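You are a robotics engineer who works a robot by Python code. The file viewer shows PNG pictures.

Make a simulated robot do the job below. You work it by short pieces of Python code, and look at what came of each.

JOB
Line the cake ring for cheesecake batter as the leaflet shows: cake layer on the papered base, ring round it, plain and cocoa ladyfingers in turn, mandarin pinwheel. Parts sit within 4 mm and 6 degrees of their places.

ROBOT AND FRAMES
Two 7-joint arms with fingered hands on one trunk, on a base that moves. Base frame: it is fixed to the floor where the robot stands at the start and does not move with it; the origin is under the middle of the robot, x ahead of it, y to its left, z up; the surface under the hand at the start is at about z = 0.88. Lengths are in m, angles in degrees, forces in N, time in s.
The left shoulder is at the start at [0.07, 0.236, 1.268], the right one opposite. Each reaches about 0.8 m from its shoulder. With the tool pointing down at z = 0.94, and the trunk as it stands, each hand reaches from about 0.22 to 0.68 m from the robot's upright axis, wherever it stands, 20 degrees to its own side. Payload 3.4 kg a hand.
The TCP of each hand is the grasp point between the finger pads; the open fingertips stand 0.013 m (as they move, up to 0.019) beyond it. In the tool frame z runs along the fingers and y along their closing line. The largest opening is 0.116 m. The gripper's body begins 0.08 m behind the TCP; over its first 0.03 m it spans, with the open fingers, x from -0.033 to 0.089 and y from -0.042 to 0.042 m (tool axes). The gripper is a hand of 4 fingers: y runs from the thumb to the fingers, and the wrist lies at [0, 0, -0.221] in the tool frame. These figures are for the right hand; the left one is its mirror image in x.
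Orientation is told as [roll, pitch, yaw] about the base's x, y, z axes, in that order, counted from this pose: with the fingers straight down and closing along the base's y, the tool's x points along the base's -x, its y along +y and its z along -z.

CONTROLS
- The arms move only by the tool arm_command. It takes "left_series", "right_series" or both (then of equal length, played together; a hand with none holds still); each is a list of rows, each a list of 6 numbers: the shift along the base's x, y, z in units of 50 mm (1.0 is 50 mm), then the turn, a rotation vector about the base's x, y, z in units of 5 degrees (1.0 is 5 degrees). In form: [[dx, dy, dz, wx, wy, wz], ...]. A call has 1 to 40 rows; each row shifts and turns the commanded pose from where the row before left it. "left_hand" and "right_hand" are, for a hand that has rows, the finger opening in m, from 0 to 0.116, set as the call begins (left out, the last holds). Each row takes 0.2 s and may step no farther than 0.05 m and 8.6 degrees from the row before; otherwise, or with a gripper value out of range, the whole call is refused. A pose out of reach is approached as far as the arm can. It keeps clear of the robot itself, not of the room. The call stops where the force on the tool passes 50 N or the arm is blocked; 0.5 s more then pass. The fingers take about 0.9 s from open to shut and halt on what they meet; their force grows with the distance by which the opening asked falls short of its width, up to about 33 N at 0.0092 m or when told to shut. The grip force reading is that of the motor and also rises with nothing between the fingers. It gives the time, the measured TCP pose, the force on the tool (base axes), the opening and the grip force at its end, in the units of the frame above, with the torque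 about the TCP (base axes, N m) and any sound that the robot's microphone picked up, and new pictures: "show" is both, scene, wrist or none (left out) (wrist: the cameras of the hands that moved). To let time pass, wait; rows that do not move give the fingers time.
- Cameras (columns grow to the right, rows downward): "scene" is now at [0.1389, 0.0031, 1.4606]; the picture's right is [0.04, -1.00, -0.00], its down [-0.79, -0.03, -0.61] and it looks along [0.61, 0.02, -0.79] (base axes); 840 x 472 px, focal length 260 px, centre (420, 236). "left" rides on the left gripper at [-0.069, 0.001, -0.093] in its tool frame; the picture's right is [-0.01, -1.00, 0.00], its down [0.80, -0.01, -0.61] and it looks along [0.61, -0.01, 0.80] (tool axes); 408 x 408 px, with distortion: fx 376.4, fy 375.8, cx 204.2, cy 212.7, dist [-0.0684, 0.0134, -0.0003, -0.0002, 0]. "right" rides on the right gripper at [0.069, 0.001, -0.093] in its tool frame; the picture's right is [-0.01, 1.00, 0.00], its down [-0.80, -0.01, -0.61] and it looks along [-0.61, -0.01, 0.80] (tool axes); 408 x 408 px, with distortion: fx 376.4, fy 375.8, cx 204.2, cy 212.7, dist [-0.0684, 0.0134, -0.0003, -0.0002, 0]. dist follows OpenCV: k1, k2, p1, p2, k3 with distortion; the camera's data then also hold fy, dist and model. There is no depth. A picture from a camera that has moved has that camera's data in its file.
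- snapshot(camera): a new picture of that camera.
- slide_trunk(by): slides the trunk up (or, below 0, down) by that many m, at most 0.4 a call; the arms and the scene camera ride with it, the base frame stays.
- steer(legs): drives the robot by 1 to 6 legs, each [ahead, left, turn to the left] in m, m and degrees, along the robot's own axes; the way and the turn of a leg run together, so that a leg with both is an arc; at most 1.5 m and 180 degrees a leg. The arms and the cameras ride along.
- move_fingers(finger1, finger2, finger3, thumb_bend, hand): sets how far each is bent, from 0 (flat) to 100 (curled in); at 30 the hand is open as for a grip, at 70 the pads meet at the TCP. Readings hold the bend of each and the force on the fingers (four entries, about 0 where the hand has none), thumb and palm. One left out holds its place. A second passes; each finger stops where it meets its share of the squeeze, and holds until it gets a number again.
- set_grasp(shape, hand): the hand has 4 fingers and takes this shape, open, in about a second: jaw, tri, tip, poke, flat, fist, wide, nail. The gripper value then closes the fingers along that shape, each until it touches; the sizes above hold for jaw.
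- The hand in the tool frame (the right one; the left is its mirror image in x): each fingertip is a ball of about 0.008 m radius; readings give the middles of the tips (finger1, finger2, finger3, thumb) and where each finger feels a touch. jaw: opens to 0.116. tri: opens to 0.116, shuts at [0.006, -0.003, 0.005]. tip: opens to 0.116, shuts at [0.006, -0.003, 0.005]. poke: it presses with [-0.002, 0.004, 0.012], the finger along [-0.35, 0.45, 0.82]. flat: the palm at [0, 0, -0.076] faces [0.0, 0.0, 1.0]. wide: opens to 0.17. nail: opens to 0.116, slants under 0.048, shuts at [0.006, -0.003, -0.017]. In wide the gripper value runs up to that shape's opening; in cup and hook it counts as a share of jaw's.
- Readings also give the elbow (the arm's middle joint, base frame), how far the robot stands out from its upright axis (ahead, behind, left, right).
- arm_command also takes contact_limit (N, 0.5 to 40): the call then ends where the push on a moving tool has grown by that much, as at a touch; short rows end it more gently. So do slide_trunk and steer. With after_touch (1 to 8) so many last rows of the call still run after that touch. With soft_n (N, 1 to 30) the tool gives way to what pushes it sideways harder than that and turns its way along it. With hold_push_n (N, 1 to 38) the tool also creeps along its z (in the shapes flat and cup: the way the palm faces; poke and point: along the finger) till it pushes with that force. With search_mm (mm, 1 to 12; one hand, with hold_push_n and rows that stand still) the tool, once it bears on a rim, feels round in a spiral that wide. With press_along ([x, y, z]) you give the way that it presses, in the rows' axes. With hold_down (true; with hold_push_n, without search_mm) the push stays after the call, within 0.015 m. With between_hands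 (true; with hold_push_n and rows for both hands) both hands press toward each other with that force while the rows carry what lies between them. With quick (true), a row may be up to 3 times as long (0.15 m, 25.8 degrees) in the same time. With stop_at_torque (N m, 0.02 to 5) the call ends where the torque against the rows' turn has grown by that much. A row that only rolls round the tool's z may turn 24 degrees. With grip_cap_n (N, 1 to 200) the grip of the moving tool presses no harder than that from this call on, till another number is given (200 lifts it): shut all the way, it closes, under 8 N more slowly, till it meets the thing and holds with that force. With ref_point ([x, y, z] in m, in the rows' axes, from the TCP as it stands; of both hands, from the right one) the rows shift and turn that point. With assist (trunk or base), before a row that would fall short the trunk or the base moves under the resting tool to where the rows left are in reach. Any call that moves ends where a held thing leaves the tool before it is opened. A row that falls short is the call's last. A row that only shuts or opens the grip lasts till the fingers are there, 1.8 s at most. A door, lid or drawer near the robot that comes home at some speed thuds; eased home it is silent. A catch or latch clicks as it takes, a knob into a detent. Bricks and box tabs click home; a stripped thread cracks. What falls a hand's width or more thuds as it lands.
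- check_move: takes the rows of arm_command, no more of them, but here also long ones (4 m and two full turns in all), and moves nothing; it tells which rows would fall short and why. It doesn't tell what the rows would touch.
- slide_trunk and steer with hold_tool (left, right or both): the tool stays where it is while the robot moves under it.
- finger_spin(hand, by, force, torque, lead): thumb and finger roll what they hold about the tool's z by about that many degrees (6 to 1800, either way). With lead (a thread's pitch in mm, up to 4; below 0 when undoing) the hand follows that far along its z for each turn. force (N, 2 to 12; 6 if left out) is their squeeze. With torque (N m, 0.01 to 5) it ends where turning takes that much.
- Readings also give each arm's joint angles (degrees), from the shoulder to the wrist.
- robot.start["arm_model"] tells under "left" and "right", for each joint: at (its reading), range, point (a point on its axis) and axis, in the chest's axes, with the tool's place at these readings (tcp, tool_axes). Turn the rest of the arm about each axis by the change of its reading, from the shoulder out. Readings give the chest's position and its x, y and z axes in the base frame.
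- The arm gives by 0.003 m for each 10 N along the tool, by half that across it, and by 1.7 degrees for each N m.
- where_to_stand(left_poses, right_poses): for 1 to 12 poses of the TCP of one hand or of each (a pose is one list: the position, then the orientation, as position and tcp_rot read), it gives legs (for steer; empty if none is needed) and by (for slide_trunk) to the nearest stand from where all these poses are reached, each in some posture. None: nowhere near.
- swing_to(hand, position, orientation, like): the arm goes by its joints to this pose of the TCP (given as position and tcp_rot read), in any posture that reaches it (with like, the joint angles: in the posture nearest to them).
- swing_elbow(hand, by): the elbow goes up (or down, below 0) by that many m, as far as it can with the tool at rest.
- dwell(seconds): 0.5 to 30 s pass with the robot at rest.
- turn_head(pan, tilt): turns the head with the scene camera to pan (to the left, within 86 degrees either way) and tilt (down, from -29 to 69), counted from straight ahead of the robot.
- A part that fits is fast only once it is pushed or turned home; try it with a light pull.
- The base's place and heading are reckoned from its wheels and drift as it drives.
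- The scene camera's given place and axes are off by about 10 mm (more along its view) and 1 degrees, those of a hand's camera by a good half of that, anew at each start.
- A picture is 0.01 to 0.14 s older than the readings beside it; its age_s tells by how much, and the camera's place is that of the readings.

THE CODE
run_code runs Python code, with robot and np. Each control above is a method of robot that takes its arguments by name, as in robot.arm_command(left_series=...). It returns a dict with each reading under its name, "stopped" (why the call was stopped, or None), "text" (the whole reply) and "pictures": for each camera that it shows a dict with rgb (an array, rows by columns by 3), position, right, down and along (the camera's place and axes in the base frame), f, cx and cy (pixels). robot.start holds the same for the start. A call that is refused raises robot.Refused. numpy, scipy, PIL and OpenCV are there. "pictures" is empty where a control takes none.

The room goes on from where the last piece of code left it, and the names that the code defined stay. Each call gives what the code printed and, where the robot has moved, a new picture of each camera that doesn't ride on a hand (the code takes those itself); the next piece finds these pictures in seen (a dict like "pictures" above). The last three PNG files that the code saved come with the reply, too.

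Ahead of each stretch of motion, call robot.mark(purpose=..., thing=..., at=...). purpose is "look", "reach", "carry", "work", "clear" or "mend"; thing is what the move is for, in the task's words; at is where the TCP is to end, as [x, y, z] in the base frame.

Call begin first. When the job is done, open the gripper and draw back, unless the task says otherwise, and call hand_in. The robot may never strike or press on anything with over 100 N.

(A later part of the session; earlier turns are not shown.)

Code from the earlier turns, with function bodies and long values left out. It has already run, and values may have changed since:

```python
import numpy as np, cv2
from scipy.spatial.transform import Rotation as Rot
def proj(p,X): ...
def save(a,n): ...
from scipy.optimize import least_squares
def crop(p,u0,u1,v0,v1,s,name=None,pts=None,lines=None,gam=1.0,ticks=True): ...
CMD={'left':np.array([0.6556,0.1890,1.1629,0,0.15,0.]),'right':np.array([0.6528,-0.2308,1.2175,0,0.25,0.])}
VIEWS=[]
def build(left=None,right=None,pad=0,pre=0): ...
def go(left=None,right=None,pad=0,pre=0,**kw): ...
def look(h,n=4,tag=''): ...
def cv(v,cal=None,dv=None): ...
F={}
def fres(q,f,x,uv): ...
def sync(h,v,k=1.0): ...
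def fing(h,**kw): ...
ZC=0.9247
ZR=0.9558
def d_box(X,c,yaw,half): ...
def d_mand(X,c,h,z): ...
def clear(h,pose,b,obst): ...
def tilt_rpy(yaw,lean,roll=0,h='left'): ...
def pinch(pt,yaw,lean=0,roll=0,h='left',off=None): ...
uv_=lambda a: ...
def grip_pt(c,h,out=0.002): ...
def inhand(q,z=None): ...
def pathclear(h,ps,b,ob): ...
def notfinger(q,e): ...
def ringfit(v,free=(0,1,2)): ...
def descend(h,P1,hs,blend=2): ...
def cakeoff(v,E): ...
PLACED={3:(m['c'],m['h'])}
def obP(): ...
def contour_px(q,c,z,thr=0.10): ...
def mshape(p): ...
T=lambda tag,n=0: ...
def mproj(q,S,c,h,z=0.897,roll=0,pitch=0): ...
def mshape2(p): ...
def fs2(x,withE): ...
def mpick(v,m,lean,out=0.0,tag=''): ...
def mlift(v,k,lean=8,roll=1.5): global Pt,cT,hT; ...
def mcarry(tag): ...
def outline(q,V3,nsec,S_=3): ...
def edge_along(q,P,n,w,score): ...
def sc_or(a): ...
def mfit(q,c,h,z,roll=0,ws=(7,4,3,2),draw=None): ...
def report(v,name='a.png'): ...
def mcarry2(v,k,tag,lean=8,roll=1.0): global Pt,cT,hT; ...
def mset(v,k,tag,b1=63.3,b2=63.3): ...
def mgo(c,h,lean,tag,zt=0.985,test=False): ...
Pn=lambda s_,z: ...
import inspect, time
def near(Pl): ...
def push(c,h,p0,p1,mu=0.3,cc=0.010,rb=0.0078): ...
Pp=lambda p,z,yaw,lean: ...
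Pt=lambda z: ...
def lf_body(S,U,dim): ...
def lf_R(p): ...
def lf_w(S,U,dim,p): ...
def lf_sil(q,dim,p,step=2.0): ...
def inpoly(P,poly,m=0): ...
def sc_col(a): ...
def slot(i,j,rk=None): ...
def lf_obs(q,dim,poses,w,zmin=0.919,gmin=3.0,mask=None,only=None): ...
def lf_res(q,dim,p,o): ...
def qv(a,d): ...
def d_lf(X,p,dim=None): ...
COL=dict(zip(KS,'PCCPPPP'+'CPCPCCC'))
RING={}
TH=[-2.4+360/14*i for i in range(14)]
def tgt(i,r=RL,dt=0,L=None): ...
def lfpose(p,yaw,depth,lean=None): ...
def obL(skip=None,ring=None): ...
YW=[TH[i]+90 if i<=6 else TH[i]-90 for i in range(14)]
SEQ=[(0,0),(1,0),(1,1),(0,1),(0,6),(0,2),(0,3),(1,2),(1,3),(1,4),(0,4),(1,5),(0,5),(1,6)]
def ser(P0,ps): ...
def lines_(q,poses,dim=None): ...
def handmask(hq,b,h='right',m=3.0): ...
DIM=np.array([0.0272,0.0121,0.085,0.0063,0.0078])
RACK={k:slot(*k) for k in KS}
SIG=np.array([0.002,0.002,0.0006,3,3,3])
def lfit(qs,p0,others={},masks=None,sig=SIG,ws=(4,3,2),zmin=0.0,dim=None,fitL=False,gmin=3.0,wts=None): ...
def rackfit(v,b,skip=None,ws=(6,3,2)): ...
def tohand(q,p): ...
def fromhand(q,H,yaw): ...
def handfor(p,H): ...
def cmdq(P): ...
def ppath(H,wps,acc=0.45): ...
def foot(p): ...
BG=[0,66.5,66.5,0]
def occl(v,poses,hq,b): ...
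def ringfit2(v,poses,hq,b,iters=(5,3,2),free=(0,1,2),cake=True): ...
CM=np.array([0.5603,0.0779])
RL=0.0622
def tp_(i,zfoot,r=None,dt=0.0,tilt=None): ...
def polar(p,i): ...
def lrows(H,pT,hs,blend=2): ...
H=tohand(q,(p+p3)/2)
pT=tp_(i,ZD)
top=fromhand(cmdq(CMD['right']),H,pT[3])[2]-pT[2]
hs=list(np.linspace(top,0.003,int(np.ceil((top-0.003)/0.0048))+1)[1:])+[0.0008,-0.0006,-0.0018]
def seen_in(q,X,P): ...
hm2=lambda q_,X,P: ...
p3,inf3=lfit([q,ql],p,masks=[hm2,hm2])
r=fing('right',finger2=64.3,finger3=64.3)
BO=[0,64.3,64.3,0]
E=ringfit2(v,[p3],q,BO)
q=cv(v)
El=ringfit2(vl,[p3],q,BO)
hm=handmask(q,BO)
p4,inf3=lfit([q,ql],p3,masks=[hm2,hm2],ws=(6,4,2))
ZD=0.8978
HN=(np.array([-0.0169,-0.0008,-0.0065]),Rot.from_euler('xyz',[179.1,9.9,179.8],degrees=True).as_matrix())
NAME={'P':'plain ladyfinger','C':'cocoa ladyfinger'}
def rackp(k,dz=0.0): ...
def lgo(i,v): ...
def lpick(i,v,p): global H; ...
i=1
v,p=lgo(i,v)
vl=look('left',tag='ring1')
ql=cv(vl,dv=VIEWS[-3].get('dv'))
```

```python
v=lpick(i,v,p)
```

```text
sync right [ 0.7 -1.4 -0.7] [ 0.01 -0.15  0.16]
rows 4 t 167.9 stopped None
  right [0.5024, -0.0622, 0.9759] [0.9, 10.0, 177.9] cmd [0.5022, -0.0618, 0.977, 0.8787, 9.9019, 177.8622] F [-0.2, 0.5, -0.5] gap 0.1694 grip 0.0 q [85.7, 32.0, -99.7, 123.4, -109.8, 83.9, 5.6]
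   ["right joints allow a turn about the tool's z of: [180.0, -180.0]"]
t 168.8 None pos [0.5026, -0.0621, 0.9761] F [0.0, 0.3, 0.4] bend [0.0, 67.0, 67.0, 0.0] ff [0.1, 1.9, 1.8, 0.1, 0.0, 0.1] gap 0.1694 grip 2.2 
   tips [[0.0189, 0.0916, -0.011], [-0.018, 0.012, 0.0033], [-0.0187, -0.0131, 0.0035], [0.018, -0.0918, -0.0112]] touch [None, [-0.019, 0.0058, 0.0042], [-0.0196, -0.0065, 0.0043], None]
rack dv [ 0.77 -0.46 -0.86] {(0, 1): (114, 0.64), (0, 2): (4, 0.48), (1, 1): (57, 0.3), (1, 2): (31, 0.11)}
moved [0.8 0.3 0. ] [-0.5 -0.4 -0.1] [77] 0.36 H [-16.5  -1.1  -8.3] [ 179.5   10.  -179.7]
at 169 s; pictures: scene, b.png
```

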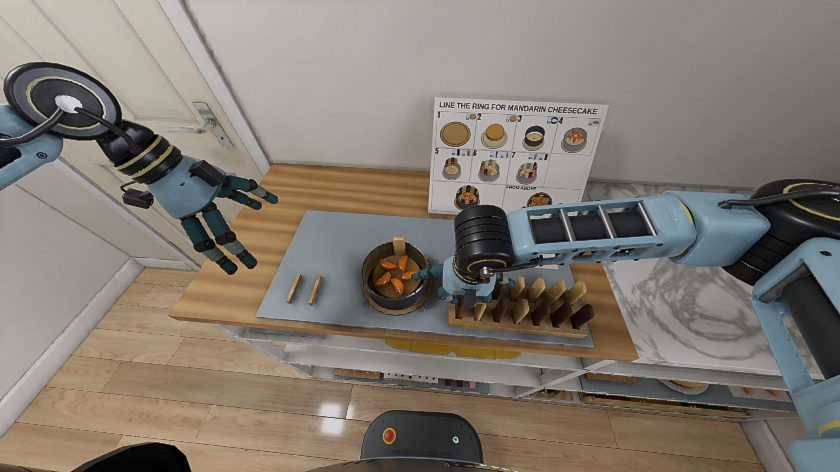

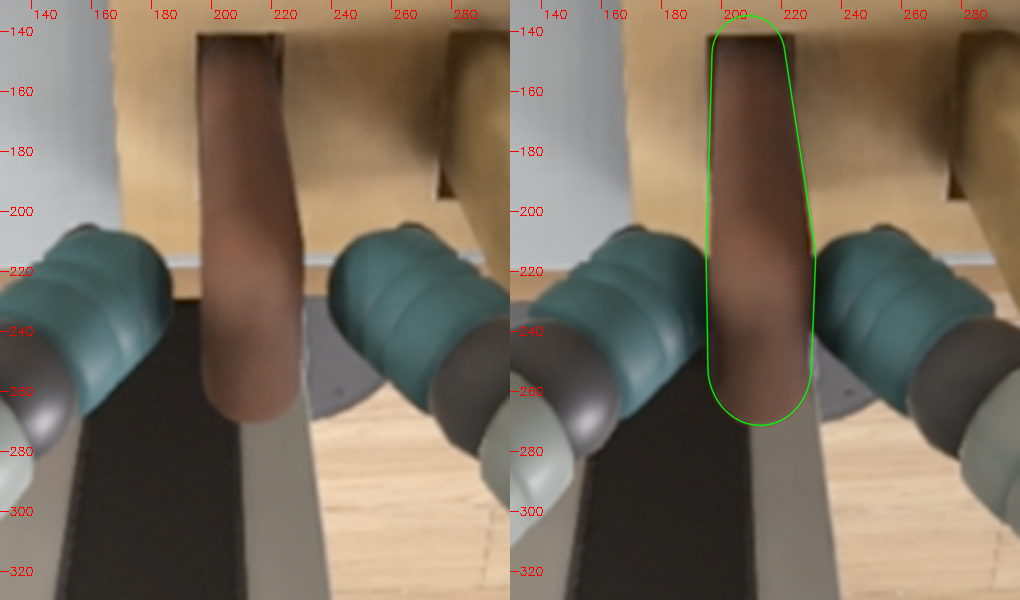

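```python
LB=np.array([[x,0,-z] for x in (-0.0075,0,0.0075) for z in np.linspace(0.006,0.0795,16)])
def d_cake(X): return np.hypot(np.maximum(np.linalg.norm(X[:,:2]-F['C']['x'][:2],axis=1)-0.055,0),np.maximum(X[:,2]-ZC,0))
def heldclear(pp,skip=None):
    ob=obL(skip); ob['cake']=d_cake
    for j,(c_,h_) in PLACED.items(): ob['m%d'%j]=(lambda X,c_=c_,h_=h_:d_mand(X,c_,h_,ZC+0.007))
    pd=np.concatenate([[a+(b-a)*t for t in (0,0.33,0.67)] for a,b in zip(pp[:-1],pp[1:])]+[pp[-1:]])
    X=np.array([LB@lf_R(p_).T+p_[:3] for p_ in pd]); res=[]
    for n_,f in ob.items():
        d=f(X.reshape(-1,3)).reshape(len(pd),-1).min(1)-0.006; res.append((round(float(d.min()*1000),1),n_,round(int(d.argmin())/3,1)))
    return sorted(res)[:4]
def measure(i,tag,b,Hh=None,p0=None,sig=SIG,ws=(5,3,2),useL=True,img=True):
    """ring fit of both views, then the pose of ladyfinger i"""
    v=look('right',tag='L%d_%s'%(i,tag)); vl=look('left',tag='L%d_%s'%(i,tag)); q=cv(v); oth={j:p_ for j,p_ in RING.items() if j!=i}
    p=fromhand(q,Hh,YW[i]) if p0 is None else p0
    E=ringfit2(v,[p]+list(oth.values()),q,b); q=cv(v); El=ringfit2(vl,[p]+list(oth.values()),q,b); ql=cv(vl)
    print('cake R',cakeoff(v,E) if len(E[1])>30 else '-','L',cakeoff(vl,El) if len(El[1])>30 else '-')
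    if p0 is None: p=fromhand(q,Hh,YW[i]); print('carried',polar(p,i))
    hm=handmask(q,b); hm2=lambda q_,X,P:hm(q_,X,P)&seen_in(q_,X,P)
    pr,inr=lfit([q],p,others=oth,masks=[hm2],sig=sig,ws=ws); print('right  ',polar(pr,i),inr['n'],inr['med'])
    pb,inf=lfit([q,ql],p,others=oth,masks=[hm2,hm2],sig=sig,ws=ws); print('both   ',polar(pb,i),inf['n'],inf['med'])
    if img:
        pt=lambda o:np.zeros((0,2)) if o is None else o['E']
        a=crop(q,60,360,0,300,2.6,lines=lines_(q,[pb]+list(oth.values())),pts=np.concatenate(E+[pt(inf['O'][0])]),gam=0.6)
        b_=crop(ql,120,300,110,290,780/180,lines=lines_(ql,[pb]),pts=pt(inf['O'][1]),gam=0.7)
        save(np.hstack([a[:780],b_[:780]]),img if isinstance(img,str) else 'a.png')
    return v,vl,pr,pb
def lcarry(i,v,r0=0.0602,dt0=0.003,zp=0.945):
    global H
    k=SEQ[i]; sync('right',v,0.8); H=(np.array([H[0][0],-0.0008,H[0][2]]),HN[1]); pg=fromhand(cmdq(CMD['right']),H,178)
    up=lambda p_,dz:p_+[0,0,dz,0,0,0]; po=tp_(i,0.998,r0-0.001,dt0+0.001*(dt0>0)); pu=up(pg,0.104); pu[3]+=0.08*(po[3]-pu[3]); pu[4:]=0
    W=[(up(pg,0.022),0.014,0),(pu,0.038,0.022),(po,0.044,0.014),(tp_(i,zp,r0,dt0),0.02)]
    ps,pp=ppath(H,W); hc=heldclear(pp,k); pc=pathclear('right',ps[2:],BG,obL(k)); print(len(ps),hc,pc); assert pc[0]>3 and hc[0][0]>0.5
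    _,a=build(right=ps); t=robot.check_move(**a)['text']; assert t.startswith('every'),t
    robot.mark(purpose="carry",thing=NAME[COL[k]],at=[float(x) for x in handfor(tp_(i,ZD),H)[:3]])
    r=go(right=ps,pad=1); del RACK[k]
    print([r.get('right_'+k_) for k_ in['finger forces','touch']])
    return measure(i,'over',BG,H,sig=np.array([0.001,0.001,0.0005,2,2,2]))
v,vl,pr,pb=lcarry(i,v)
```

```text
sync right [ 0.7 -0.  -1.8] [-0.    0.21  0.06]
15 [(2.3, 'ring', 14.0), (3.2, '0', 14.0), (19.3, 'm2', 14.0), (21.0, 'cake', 14.0)] (33.2, 'f3', '0', 12)
rows 16 t 172.5 stopped None
  right [0.6199, 0.0887, 1.0259] [1.5, 10.0, 113.2] cmd [0.6212, 0.0882, 1.0251, 1.3863, 9.9019, 113.3556] F [-0.6, 0.7, 0.7] gap 0.1694 grip 2.5 q [89.1, -14.7, -93.8, 51.0, -94.7, 94.4, 42.5]
   ["right joints allow a turn about the tool's z of: [130.0, -210.0]"]
[[0.0, 2.1, 2.1, 0.0, 0.0, 0.0], [None, [-0.0185, 0.0061, 0.0041], [-0.0191, -0.0065, 0.0042], None]]
dv [-0.67 -0.32  1.12] n [41, 168, 105] med 0.26
dv [ 0.59  0.11 -1.07] n [220, 168, 276] med 0.16
cake R [ 0.13 -0.16] L [ 0.07 -0.32]
carried foot r,t [59.2, 4.7] z 0.9472 | top r,t [60.1, 4.8] | lean out 0.6 ccw 0.1 | yaw -0.2
right   foot r,t [60.8, 4.7] z 0.9466 | top r,t [59.9, 5.5] | lean out -0.6 ccw 0.5 | yaw -0.0 [96] 0.23
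both    foot r,t [60.7, 4.9] z 0.9454 | top r,t [59.8, 6.5] | lean out -0.6 ccw 1.1 | yaw -0.2 [97, 64] 0.26
at 173 s; pictures: scene, a.png
```

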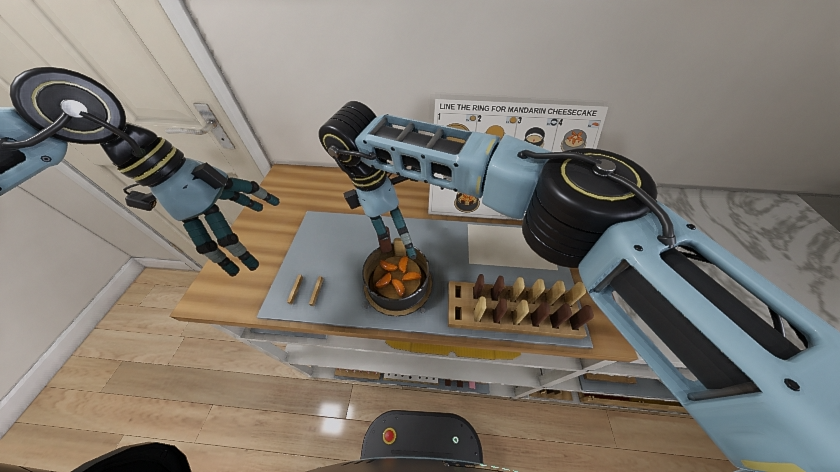

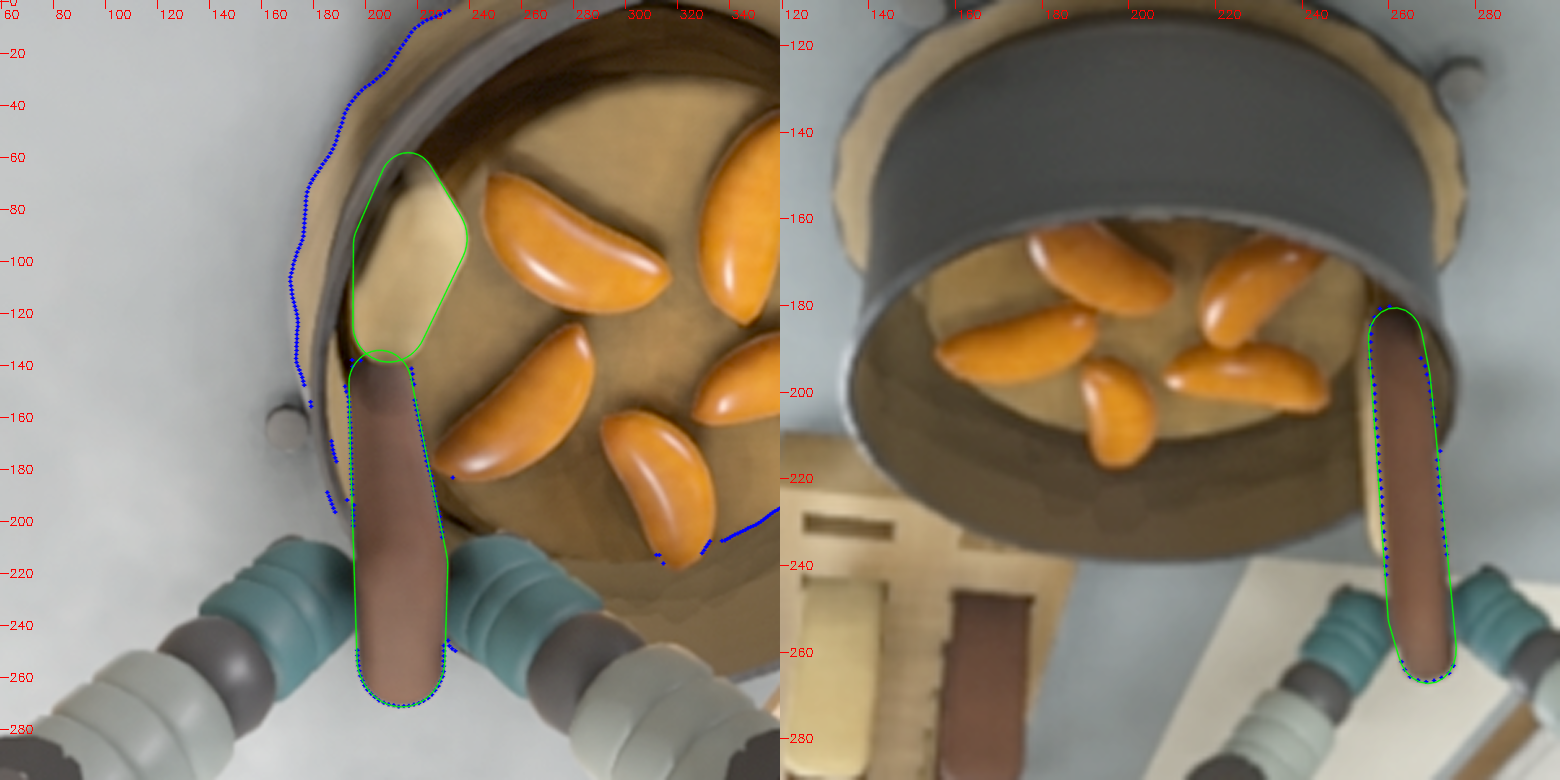

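```python
def ldown(i,v,p,ks=0.85,r=None,dt=0.0,blend=3):
    global H
    q=cv(v); H=tohand(q,p); print('H',np.round(H[0]*1000,1),np.round(Rot.from_matrix(H[1]).as_euler('xyz',degrees=True),1))
    sync('right',v,ks); pT=tp_(i,ZD,r,dt); top=fromhand(cmdq(CMD['right']),H,pT[3])[2]-pT[2]
    hs=list(np.linspace(top,0.0035,int(np.ceil((top-0.0035)/0.0049))+1)[1:])+[0.0010,-0.0008]
    r_=go(right=lrows(H,pT,hs,blend),contact_limit=1.5)
    print([r_.get('right_'+k_) for k_ in['finger forces','touch']])
    return measure(i,'down',BG,H,sig=np.array([0.001,0.001,0.0005,1.5,1,1]),ws=(3,2),img='b.png')
def lrel(i,p):
    robot.mark(purpose="clear",thing=NAME[COL[SEQ[i]]],at=[float(x) for x in CMD['right'][:3]+[0,0,0.04]])
    r=fing('right',finger2=64.3,finger3=64.3)
    p0=p.copy(); f_=foot(p); p0[4:]=0; p0[:3]=np.r_[f_[:2],ZD+DIM[2]]
    v,vl,pr,pb=measure(i,'rel',BO,p0=p0,sig=np.array([0.002,0.002,0.0002,3,0.4,0.4]),ws=(5,3,2),img='c.png'); RING[i]=pb; return v
v,vl,pr,pb=ldown(i,v,(pr+pb)/2)
```

```text
H [-17.8  -0.6  -7.3] [177.9   9.2 179.7]
sync right [-1.5  1.3  2.2] [ 0.1   0.08 -0.21]
rows 12 t 176.3 stopped stopped in row 12 (right hand): the force on the tool changed by as much as was asked; the commanded pose now lies on the row's line, as far along as the tool got
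  right [0.6263, 0.0836, 0.9779] [2.5, 9.0, 113.3] cmd [0.6263, 0.0836, 0.9779, 2.5, 9.0, 113.3] F [-0.3, 0.0, 0.9] gap 0.1694 grip 2.6 q [84.0, -15.8, -96.7, 46.3, -96.4, 89.9, 39.7]
   ["right joints allow a turn about the tool's z of: [130.0, -210.0]", "stopped in row 12 (right hand): the force on the tool changed by as much as was asked; the commanded pose now lies on the row's line, as far along as the tool got"]
[[0.0, 2.4, 2.3, 0.0, 0.0, 0.0], [None, [-0.0184, 0.006, 0.0049], [-0.0188, -0.006, 0.0035], None]]
dv [ 0.15 -0.13  1.02] n [85, 32, 109] med 0.21
dv [ 0.29  0.03 -1.06] n [145, 158, 276] med 0.15
cake R [ 0.08 -0.07] L [-0.14 -0.14]
carried foot r,t [63.0, -0.7] z 0.8974 | top r,t [63.6, -0.9] | lean out 0.3 ccw -0.1 | yaw -0.2
right   foot r,t [63.6, -0.1] z 0.8982 | top r,t [63.7, -0.6] | lean out 0.1 ccw -0.3 | yaw -0.6 [31] 0.52
both    foot r,t [62.4, 0.2] z 0.8978 | top r,t [63.7, -0.3] | lean out 0.8 ccw -0.4 | yaw -1.0 [28, 19] 0.45
at 176 s; pictures: scene, b.png
```

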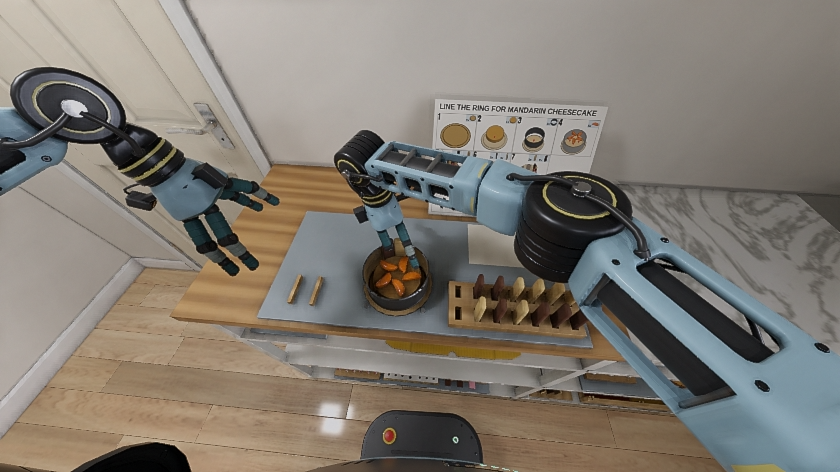

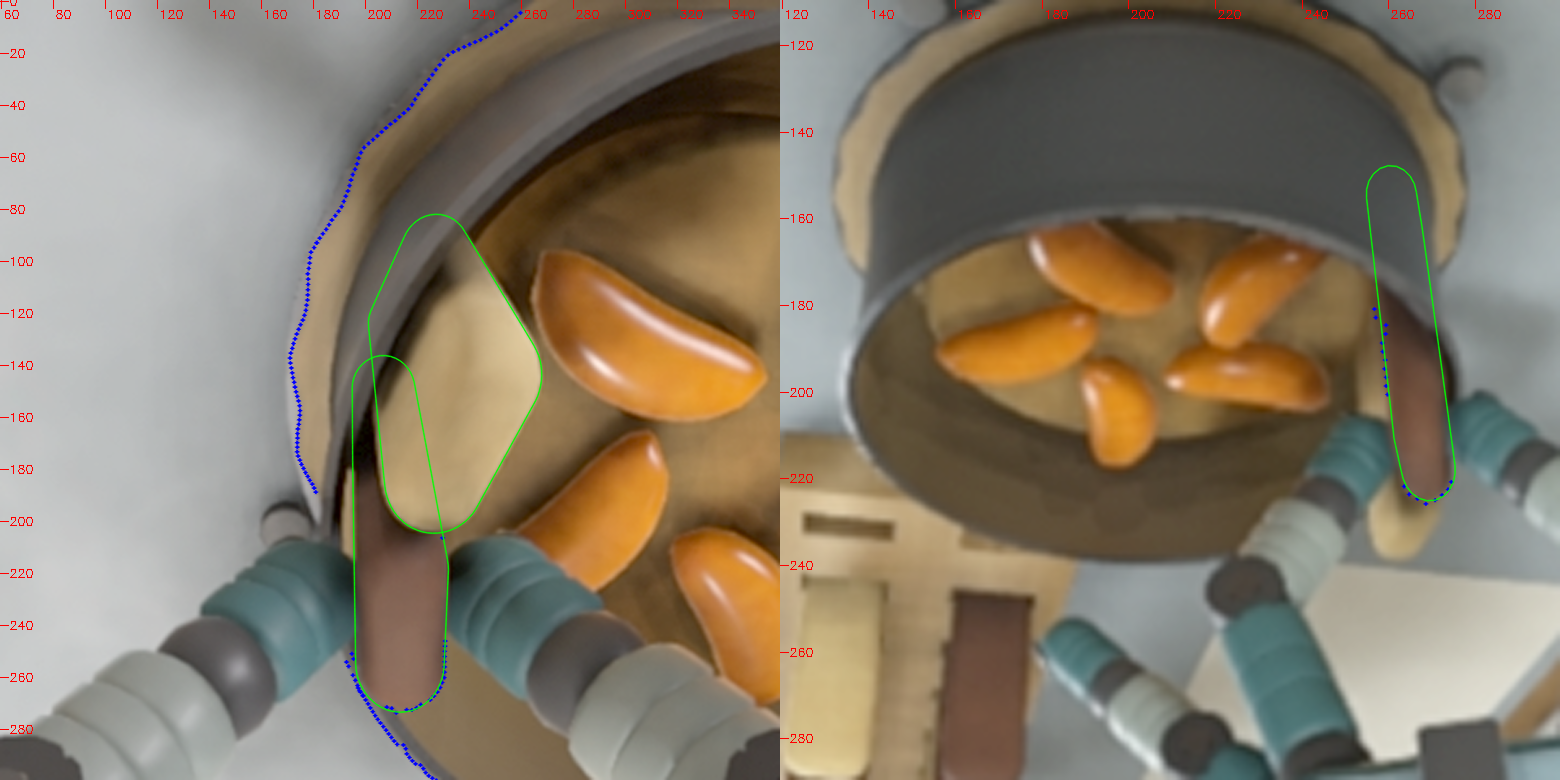

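```python
pc_=fromhand(cv(v),H,YW[i]); v=lrel(i,(pc_+pb)/2)
```

```text
t 177.2 None pos [0.6245, 0.0847, 0.9791] F [0.3, -0.5, 0.1] bend [0.0, 64.0, 65.0, 0.0] ff [0.0, 0.0, 0.0, 0.0, 0.0, 0.1] gap 0.1694 grip 0.1 
   tips [[0.0189, 0.0916, -0.011], [-0.0185, 0.0169, 0.004], [-0.0195, -0.0163, 0.0044], [0.018, -0.0918, -0.0112]] touch None
dv [ 0.63 -1.25  0.63] n [88, 33, 110] med 0.19
dv [ 0.33  0.07 -1.05] n [143, 159, 276] med 0.16
cake R [ 0.1  -0.04] L [-0.03 -0.17]
right   foot r,t [63.3, 0.9] z 0.8978 | top r,t [63.4, 0.9] | lean out 0.0 ccw -0.0 | yaw -1.1 [52] 0.38
both    foot r,t [62.3, 1.3] z 0.8978 | top r,t [63.4, 0.9] | lean out 0.7 ccw -0.3 | yaw -1.0 [61, 23] 0.35
at 177 s; pictures: scene, c.png
```

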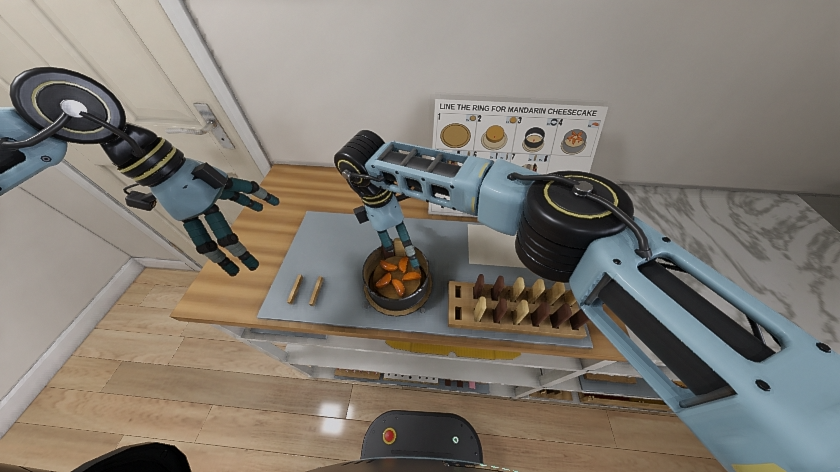

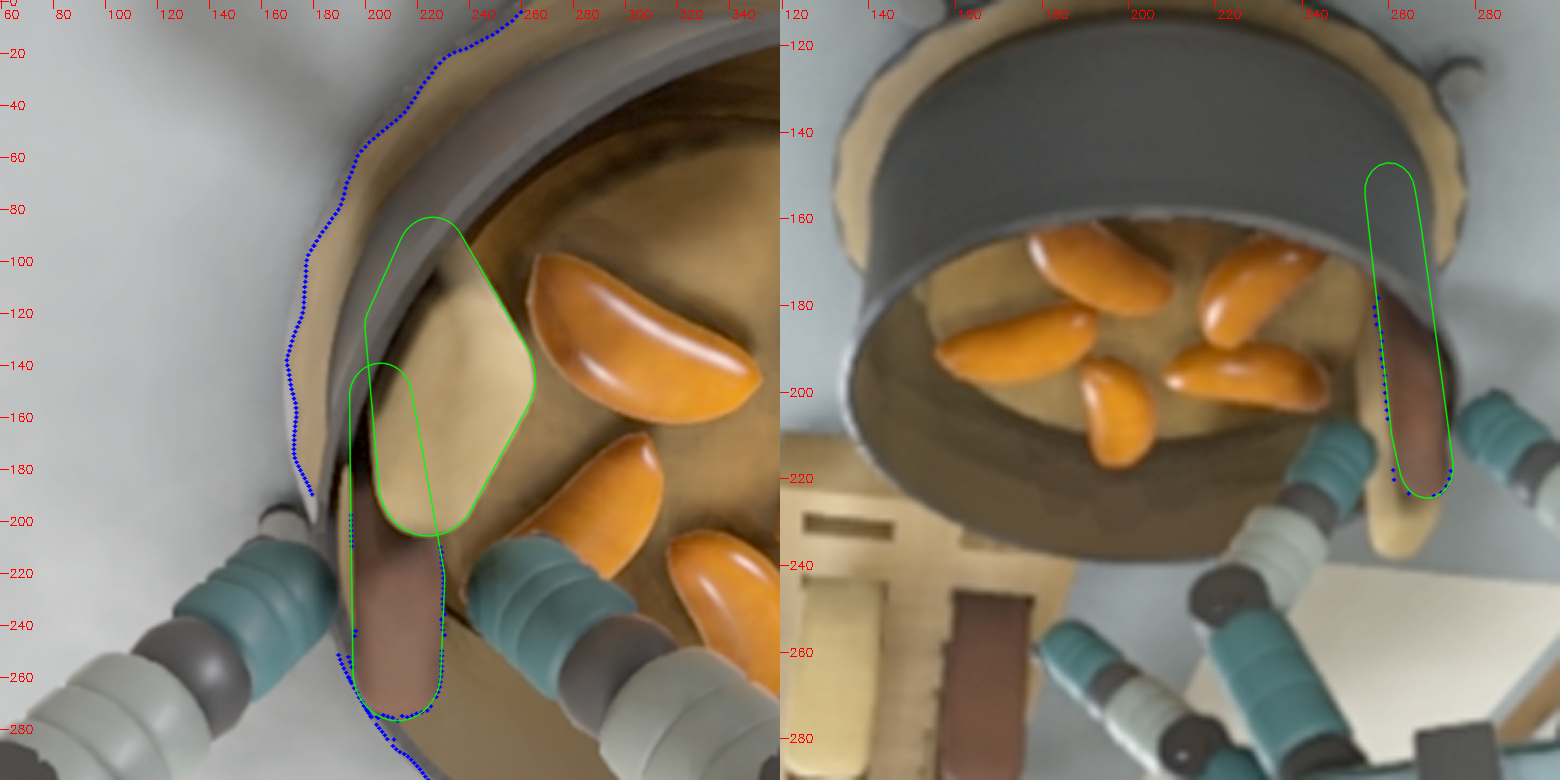

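```python
RING[1]=np.r_[pr[:0],RING[1][:3],RING[1][3],0,0]; RING[0][4:]=0
i=2; v,p=lgo(i,v)
assert np.abs(p-RACK[SEQ[i]])[:2].max()<0.0012
v=lpick(i,v,p)
```

```text
sync right [-1.1  0.4  0.9] [-0.09  0.15 -0.03]
(14.2, 'f3', '(1, 1)', 9)
rows 13 t 181.1 stopped None
  right [0.499, -0.1008, 1.0061] [1.1, 9.7, 178.2] cmd [0.5006, -0.1018, 1.007, 0.8787, 9.9019, 177.8622] F [1.4, 0.7, 0.1] gap 0.1694 grip 0.0 q [91.0, 41.3, -99.9, 129.8, -105.3, 83.8, 1.8]
   ["right joints allow a turn about the tool's z of: [180.0, -170.0]"]
rack dv [ 1.04 -0.97  0.31] {(0, 1): (92, 0.51), (0, 2): (90, 0.28), (0, 3): (31, 0.33), (1, 1): (93, 0.49), (1, 2): (74, 0.16), (1, 3): (63, 0.21)}
piece off [ 0.   0.  -0.1] [-0.3 -0.3  0.1] [90] 0.28
sync right [-1.4 -0.1 -0.9] [ 0.24 -0.16  0.31]
rows 4 t 182.3 stopped None
  right [0.5017, -0.0994, 0.9782] [1.0, 9.9, 177.7] cmd [0.5006, -0.1018, 0.977, 0.8787, 9.9019, 177.8622] F [-0.5, -1.2, -0.2] gap 0.1694 grip 0.1 q [87.8, 40.6, -102.6, 128.1, -110.2, 81.2, 2.5]
   ["right joints allow a turn about the tool's z of: [190.0, -180.0]"]
t 183.2 None pos [0.5016, -0.0996, 0.9781] F [-1.2, -0.7, 0.4] bend [0.0, 67.0, 67.0, 0.0] ff [0.1, 1.8, 1.8, 0.0, 0.0, 0.1] gap 0.1694 grip 1.8 
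   tips [[0.0189, 0.0916, -0.011], [-0.0192, 0.0135, 0.0055], [-0.0196, -0.0128, 0.004], [0.018, -0.0918, -0.0112]] touch [None, [-0.0179, 0.0063, 0.0051], [-0.0194, -0.0063, 0.0049], None]
rack dv [ 1.11 -1.27 -0.13] {(0, 1): (111, 0.53), (0, 2): (117, 0.51), (0, 3): (3, 0.84), (1, 2): (65, 0.17), (1, 3): (32, 0.36)}
moved [ 0.3  0.8 -0. ] [ 0.7 -0.4  0. ] [73] 0.28 H [-17.6  -0.8  -6.3] [179.3  10.  178.9]
at 183 s; pictures: scene, a.png, b.png
```

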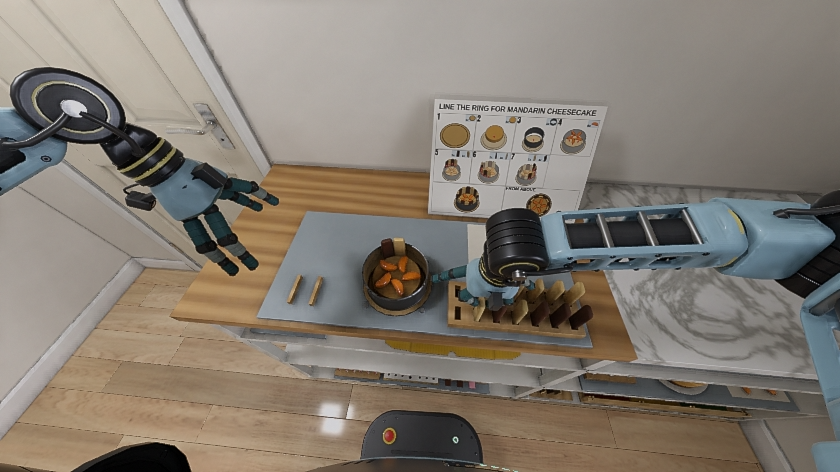

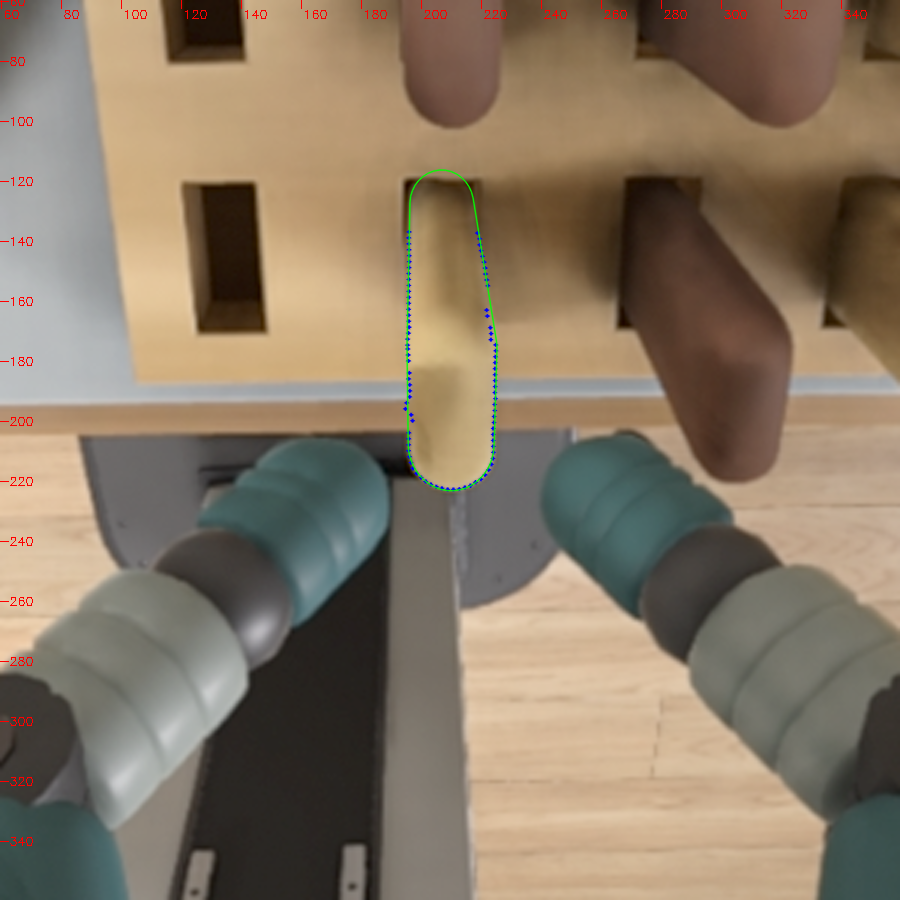

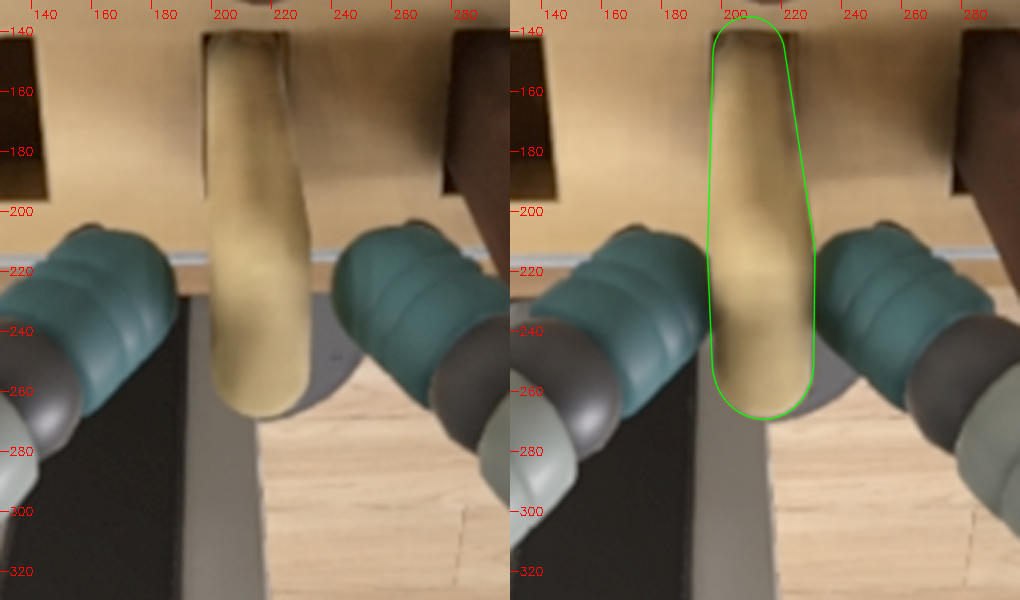

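```python
def ctr(p,j):
    return '%d:(%.1f,%.1f|%.0f)'%(j,(p[:2]-CM)@uv_(TH[j])*1000,(p[:2]-CM)@uv_(TH[j]+90)*1000,(p[3]-TH[j])%180-90)
def joint(v,vl,i,b,Hh=None,p0=None,sig=None,ws=(4,2.5,2),upd=True,img='a.png'):
    """both views, the ring, the standing ladyfingers and ladyfinger i (held, if Hh) in one fit"""
    oth={j:p_.copy() for j,p_ in RING.items() if j!=i}; js=list(oth); q=cv(v)
    p=fromhand(q,Hh,YW[i]) if Hh is not None else p0.copy()
    import io,contextlib
    with contextlib.redirect_stdout(io.StringIO()):
        E=[ringfit2(v,[p]+list(oth.values()),q,b)]; q=cv(v); E.append(ringfit2(vl,[p]+list(oth.values()),q,b))
    x=np.r_[v['dv'][:3],vl['dv'][:3],np.zeros(10+3*len(js))]
    def un(x):
        qs=[cv(v,dv=np.r_[x[:3],0,0,0]),cv(vl,dv=np.r_[x[3:6],0,0,0])]
        P={j:oth[j]+np.r_[x[16+3*n:18+3*n],0,x[18+3*n],0,0] for n,j in enumerate(js)}
        ph=(fromhand(qs[0],Hh,YW[i]) if Hh is not None else p0).copy(); r_,t_=uv_(TH[i]),uv_(TH[i]+90); d=x[6:12]
        ph[:2]+=d[0]*r_+d[1]*t_; ph[2]+=d[2]; ph[3]+=d[3]; ph[4:]+=d[4]*t_-d[5]*r_; P[i]=ph
        return qs,P
    S0=np.r_[0.002,0.002,0.0004,0.002,0.002,0.002,sig,[0.0003]*4,[0.0004,0.0004,1.0]*len(js)]; M0=np.r_[0,0,0.0005,np.zeros(len(x)-3)]
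    for w in ws:
        qs,P=un(x); hm=handmask(qs[0],b); hm2=lambda q_,X,P_:hm(q_,X,P_)&seen_in(q_,X,P_)
        O=[{k_:o for k_,o in lf_obs(q_,DIM,P,w,zmin=0,mask=hm2,gmin=4.0).items() if len(o['E'])} for q_ in qs]
        def f(x):
            qs,P=un(x); out=[(x-M0)/S0]
            for a,q_ in enumerate(qs):
                for n_,e,d in zip(('R','C','skirt'),E[a],(x[12:14],x[14:16],np.zeros(2))):
                    if len(e): xx=F[n_]['x'].copy(); xx[:2]+=d; out.append(0.5*fres(q_,F[n_],xx,e))
                out+=[lf_res(q_,DIM,P[k_],o)*(0.8,0.6)[a] for k_,o in O[a].items()]
            return np.concatenate(out)
        n0=len(x)
        def rho(z):
            t=1+z/0.25; r_=np.array([0.5*(np.sqrt(t)-1),t**-0.5,-2*t**-1.5]); r_[0,:n0]=z[:n0]; r_[1,:n0]=1; r_[2,:n0]=0; return r_
        s=least_squares(f,x,x_scale=S0,loss=rho,max_nfev=8); x=s.x
    v['dv']=np.r_[x[:3],0,0,0]; vl['dv']=np.r_[x[3:6],0,0,0]; qs,P=un(x)
    print('dvR',np.round(x[:3]*1000,1),'dvL',np.round(x[3:6]*1000,1),'ring',np.round(x[12:14]*1000,1),'cake',np.round(x[14:16]*1000,1),'d',np.round(x[6:9]*1000,1),np.round(x[9:12],1),'n',[len(o[i]['E']) if i in o else 0 for o in O])
    print(' standing',' '.join(ctr(P[j],j) for j in js)); print(' THIS',polar(P[i],i))
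    if upd:
        for j in js: RING[j]=P[j]
    if img:
        pt=lambda a:np.concatenate([o['E'] for o in O[a].values()]+[np.zeros((0,2))])
        u=proj(qs[0],np.r_[CM,0.95])[0]; u0=108 if u>204 else 0
        a=crop(qs[0],u0,u0+300,0,300,2.6,lines=lines_(qs[0],[P[i]]),pts=np.concatenate(E[0]+[pt(0)]),gam=0.6)
        b_=crop(qs[1],115,295,115,295,780/180,lines=lines_(qs[1],[P[i]]),pts=pt(1),gam=0.7)
        save(np.hstack([a[:780],b_[:780]]),img)
    return P[i]
SH=np.array([0.0007,0.0006,0.0004,1.5,1.5,0.35])
def both(i,tag): return look('right',tag='L%d_%s'%(i,tag)),look('left',tag='L%d_%s'%(i,tag))
def lcarry(i,v,r0=0.0607,dt0=0.0022,zp=0.945):
    global H
    k=SEQ[i]; sync('right',v,0.8); H=(np.array([H[0][0],-0.0008,H[0][2]]),HN[1]); pg=fromhand(cmdq(CMD['right']),H,178)
    up=lambda p_,dz:p_+[0,0,dz,0,0,0]; po=tp_(i,0.998,r0-0.001,dt0+0.001*(dt0>0)); pu=up(pg,0.104); pu[3]+=0.08*(po[3]-pu[3]); pu[4:]=0
    W=[(up(pg,0.022),0.014,0),(pu,0.038,0.022),(po,0.044,0.014),(tp_(i,zp,r0,dt0),0.02)]
    ps,pp=ppath(H,W); hc=heldclear(pp,k); pc=pathclear('right',ps[2:],BG,obL(k)); print(len(ps),hc,pc); assert pc[0]>3 and hc[0][0]>0.5
    _,a=build(right=ps); t=robot.check_move(**a)['text']; assert t.startswith('every'),t
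    robot.mark(purpose="carry",thing=NAME[COL[k]],at=[float(x) for x in handfor(tp_(i,ZD),H)[:3]])
    r=go(right=ps,pad=1); del RACK[k]
    print([r.get('right_'+k_) for k_ in['finger forces','touch']])
    v,vl=both(i,'over'); return v,vl
v,vl=lcarry(i,v); t0=time.time()
p=joint(v,vl,i,BG,H,sig=SH); print(time.time()-t0)
```

```text
sync right [1.  0.7 0.3] [ 0.06  0.08 -0.17]
13 [(1.8, 'ring', 12.0), (2.6, '1', 12.0), (12.6, 'm2', 12.0), (21.1, 'cake', 12.0)] (34.2, 'f3', '1', 10)
rows 14 t 186.5 stopped None
  right [0.6139, 0.1148, 1.028] [1.3, 9.9, 139.0] cmd [0.6122, 0.1129, 1.0274, 1.3863, 9.9019, 139.0699] F [-0.6, 0.7, -0.3] gap 0.1694 grip 1.5 q [90.7, -15.9, -96.3, 54.5, -94.6, 89.8, 21.6]
   ["right joints allow a turn about the tool's z of: [150.0, -190.0]"]
[[0.0, 1.8, 1.9, 0.0, 0.0, 0.0], [None, [-0.0195, 0.0063, 0.0046], [-0.0191, -0.0055, 0.0056], None]]
dvR [ 0.7 -0.7 -0. ] dvL [ 0.3  0.5 -0.5] ring [ 0.2 -0.3] cake [ 0.1 -0.2] d [ 0.1 -0.2 -0.4] [ 0.3  0.4 -0. ] n [87, 57]
 standing 0:(62.1,0.7|1) 1:(63.1,0.8|-1)
 THIS foot r,t [61.9, 1.5] z 0.9457 | top r,t [63.1, 1.5] | lean out 0.7 ccw 0.0 | yaw 0.3
3.485940456390381
at 186 s; pictures: scene, a.png
```

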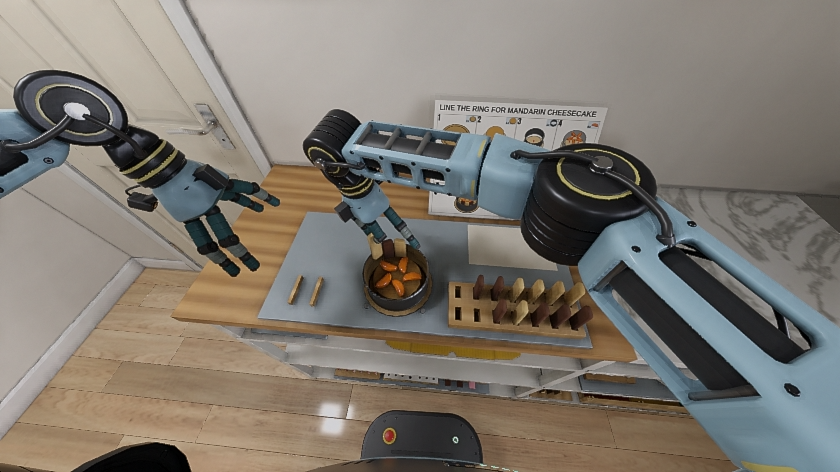

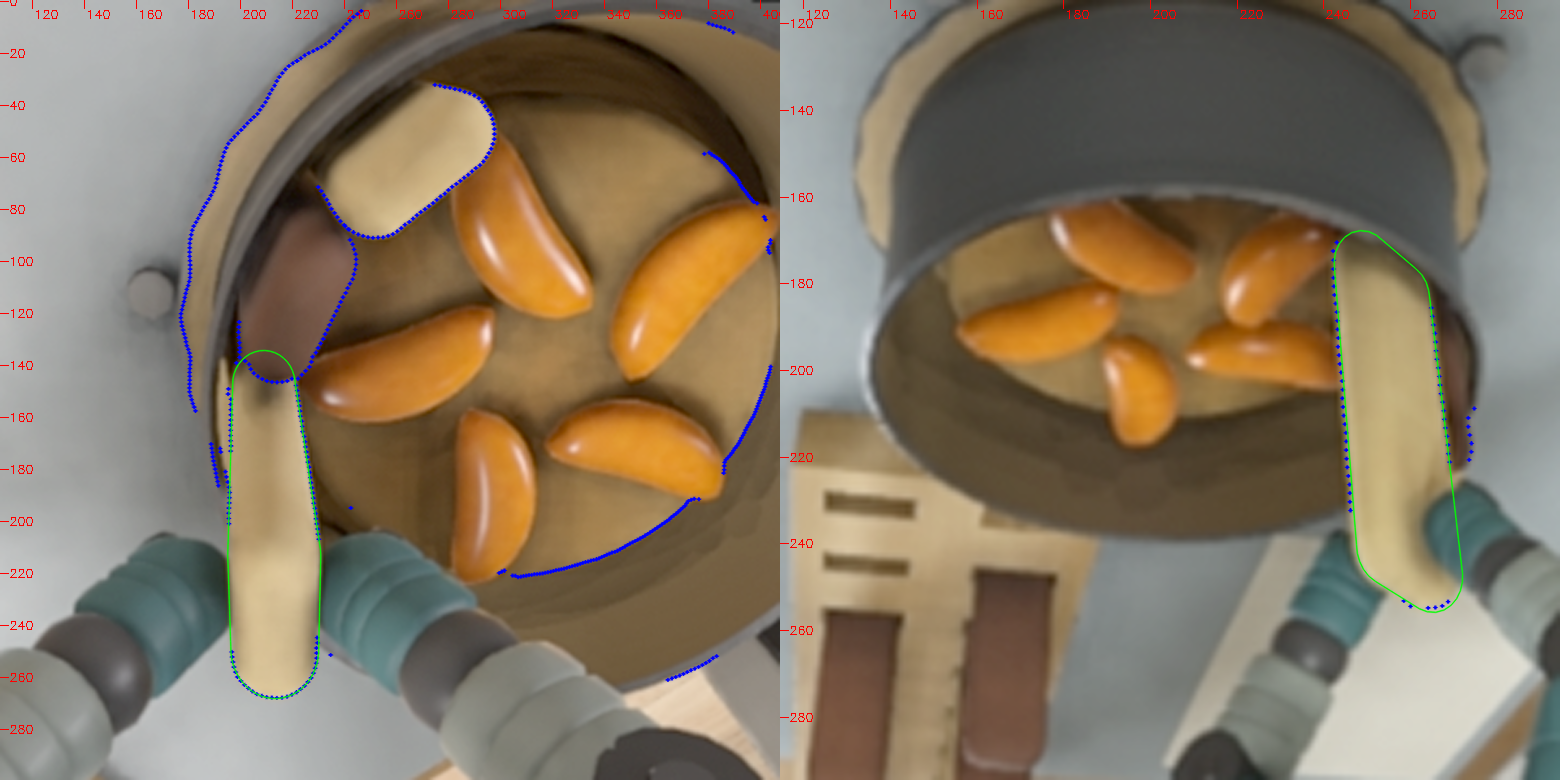

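```python
def ldown(i,v,p,ks=0.85,r=None,dt=0.0,blend=3):
    global H
    q=cv(v); H=tohand(q,p); print('H',np.round(H[0]*1000,1),np.round(Rot.from_matrix(H[1]).as_euler('xyz',degrees=True),1))
    sync('right',v,ks); pT=tp_(i,ZD,r,dt); top=fromhand(cmdq(CMD['right']),H,pT[3])[2]-pT[2]
    hs=list(np.linspace(top,0.0035,int(np.ceil((top-0.0035)/0.0049))+1)[1:])+[0.0011,0.0]
    r_=go(right=lrows(H,pT,hs,blend),contact_limit=1.5)
    print([r_.get('right_'+k_) for k_ in['finger forces','touch']])
    v,vl=both(i,'down'); p=joint(v,vl,i,BG,H,sig=np.array([0.0004,0.0004,0.0003,1,0.4,0.2]),ws=(2.5,2),img='b.png')
    f_=foot(p); e=np.array([(f_[:2]-CM)@uv_(TH[i])-(RL if r is None else r),(f_[:2]-CM)@uv_(TH[i]+90)-dt,f_[2]-ZD])*1000
    ok=abs(e[0])<1.4 and abs(e[1])<0.9 and abs(e[2])<1.6; print('err',np.round(e,1),'ok',ok)
    return v,p,ok
def lrel(i,p):
    robot.mark(purpose="clear",thing=NAME[COL[SEQ[i]]],at=[float(x) for x in CMD['right'][:3]+[0,0,0.04]])
    r=fing('right',finger2=64.3,finger3=64.3)
    p0=p.copy(); f_=foot(p); p0[4:]=0; p0[:3]=np.r_[f_[:2],ZD+DIM[2]]
    v,vl=both(i,'rel'); RING[i]=joint(v,vl,i,BO,p0=p0,sig=np.array([0.0015,0.0015,0.0001,2,0.1,0.1]),img='c.png'); return v
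v,p,ok=ldown(i,v,p,r=0.0624,dt=0.0002)
if ok: v=lrel(i,p)
```

```text
H [-17.5  -1.   -5.9] [179.4   9.9 179.5]
sync right [1.4 0.8 1.1] [-0.13  0.04 -0.04]
rows 12 t 189.6 stopped None
  right [0.6157, 0.1136, 0.9811] [1.3, 9.9, 139.0] cmd [0.6146, 0.1128, 0.9806, 1.0109, 9.9204, 138.6967] F [0.3, -0.5, 0.5] gap 0.1694 grip 2.0 q [85.8, -16.9, -99.8, 51.9, -97.0, 85.3, 21.2]
   ["right joints allow a turn about the tool's z of: [150.0, -190.0]"]
[[0.1, 2.0, 1.9, 0.0, 0.0, 0.0], [None, [-0.0191, 0.0067, 0.0047], [-0.0191, -0.006, 0.005], None]]
dvR [ 0.1 -1.1  0.2] dvL [ 0.5  0.4 -0.7] ring [0.4 0.2] cake [ 0.  -0.1] d [ 0.   0.2 -0. ] [-0.  0. -0.] n [32, 16]
 standing 0:(62.0,0.6|1) 1:(63.0,0.6|-0)
 THIS foot r,t [62.0, 0.0] z 0.8979 | top r,t [63.1, 0.1] | lean out 0.8 ccw 0.0 | yaw 0.2
err [-0.4 -0.2  0.1] ok True
t 190.4 None pos [0.6158, 0.1135, 0.9808] F [0.8, 0.8, -0.5] bend [0.0, 64.0, 64.0, 0.0] ff [0.0, 0.0, 0.0, 0.0, 0.0, 0.0] gap 0.1694 grip 0.1 
   tips [[0.0189, 0.0916, -0.011], [-0.0187, 0.0155, 0.0051], [-0.0184, -0.0161, 0.0051], [0.018, -0.0918, -0.0112]] touch None
dvR [ 0.1 -1.2  0.1] dvL [ 0.6  0.4 -0.6] ring [0.4 0.2] cake [ 0.  -0.1] d [ 1.4  0.3 -0. ] [-0.9 -0.  -0. ] n [28, 20]
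 standing 0:(62.0,0.6|1) 1:(63.1,0.7|-0)
 THIS foot r,t [63.3, 0.4] z 0.8978 | top r,t [63.3, 0.4] | lean out -0.0 ccw -0.0 | yaw -0.7
at 190 s; pictures: scene, b.png, c.png
```

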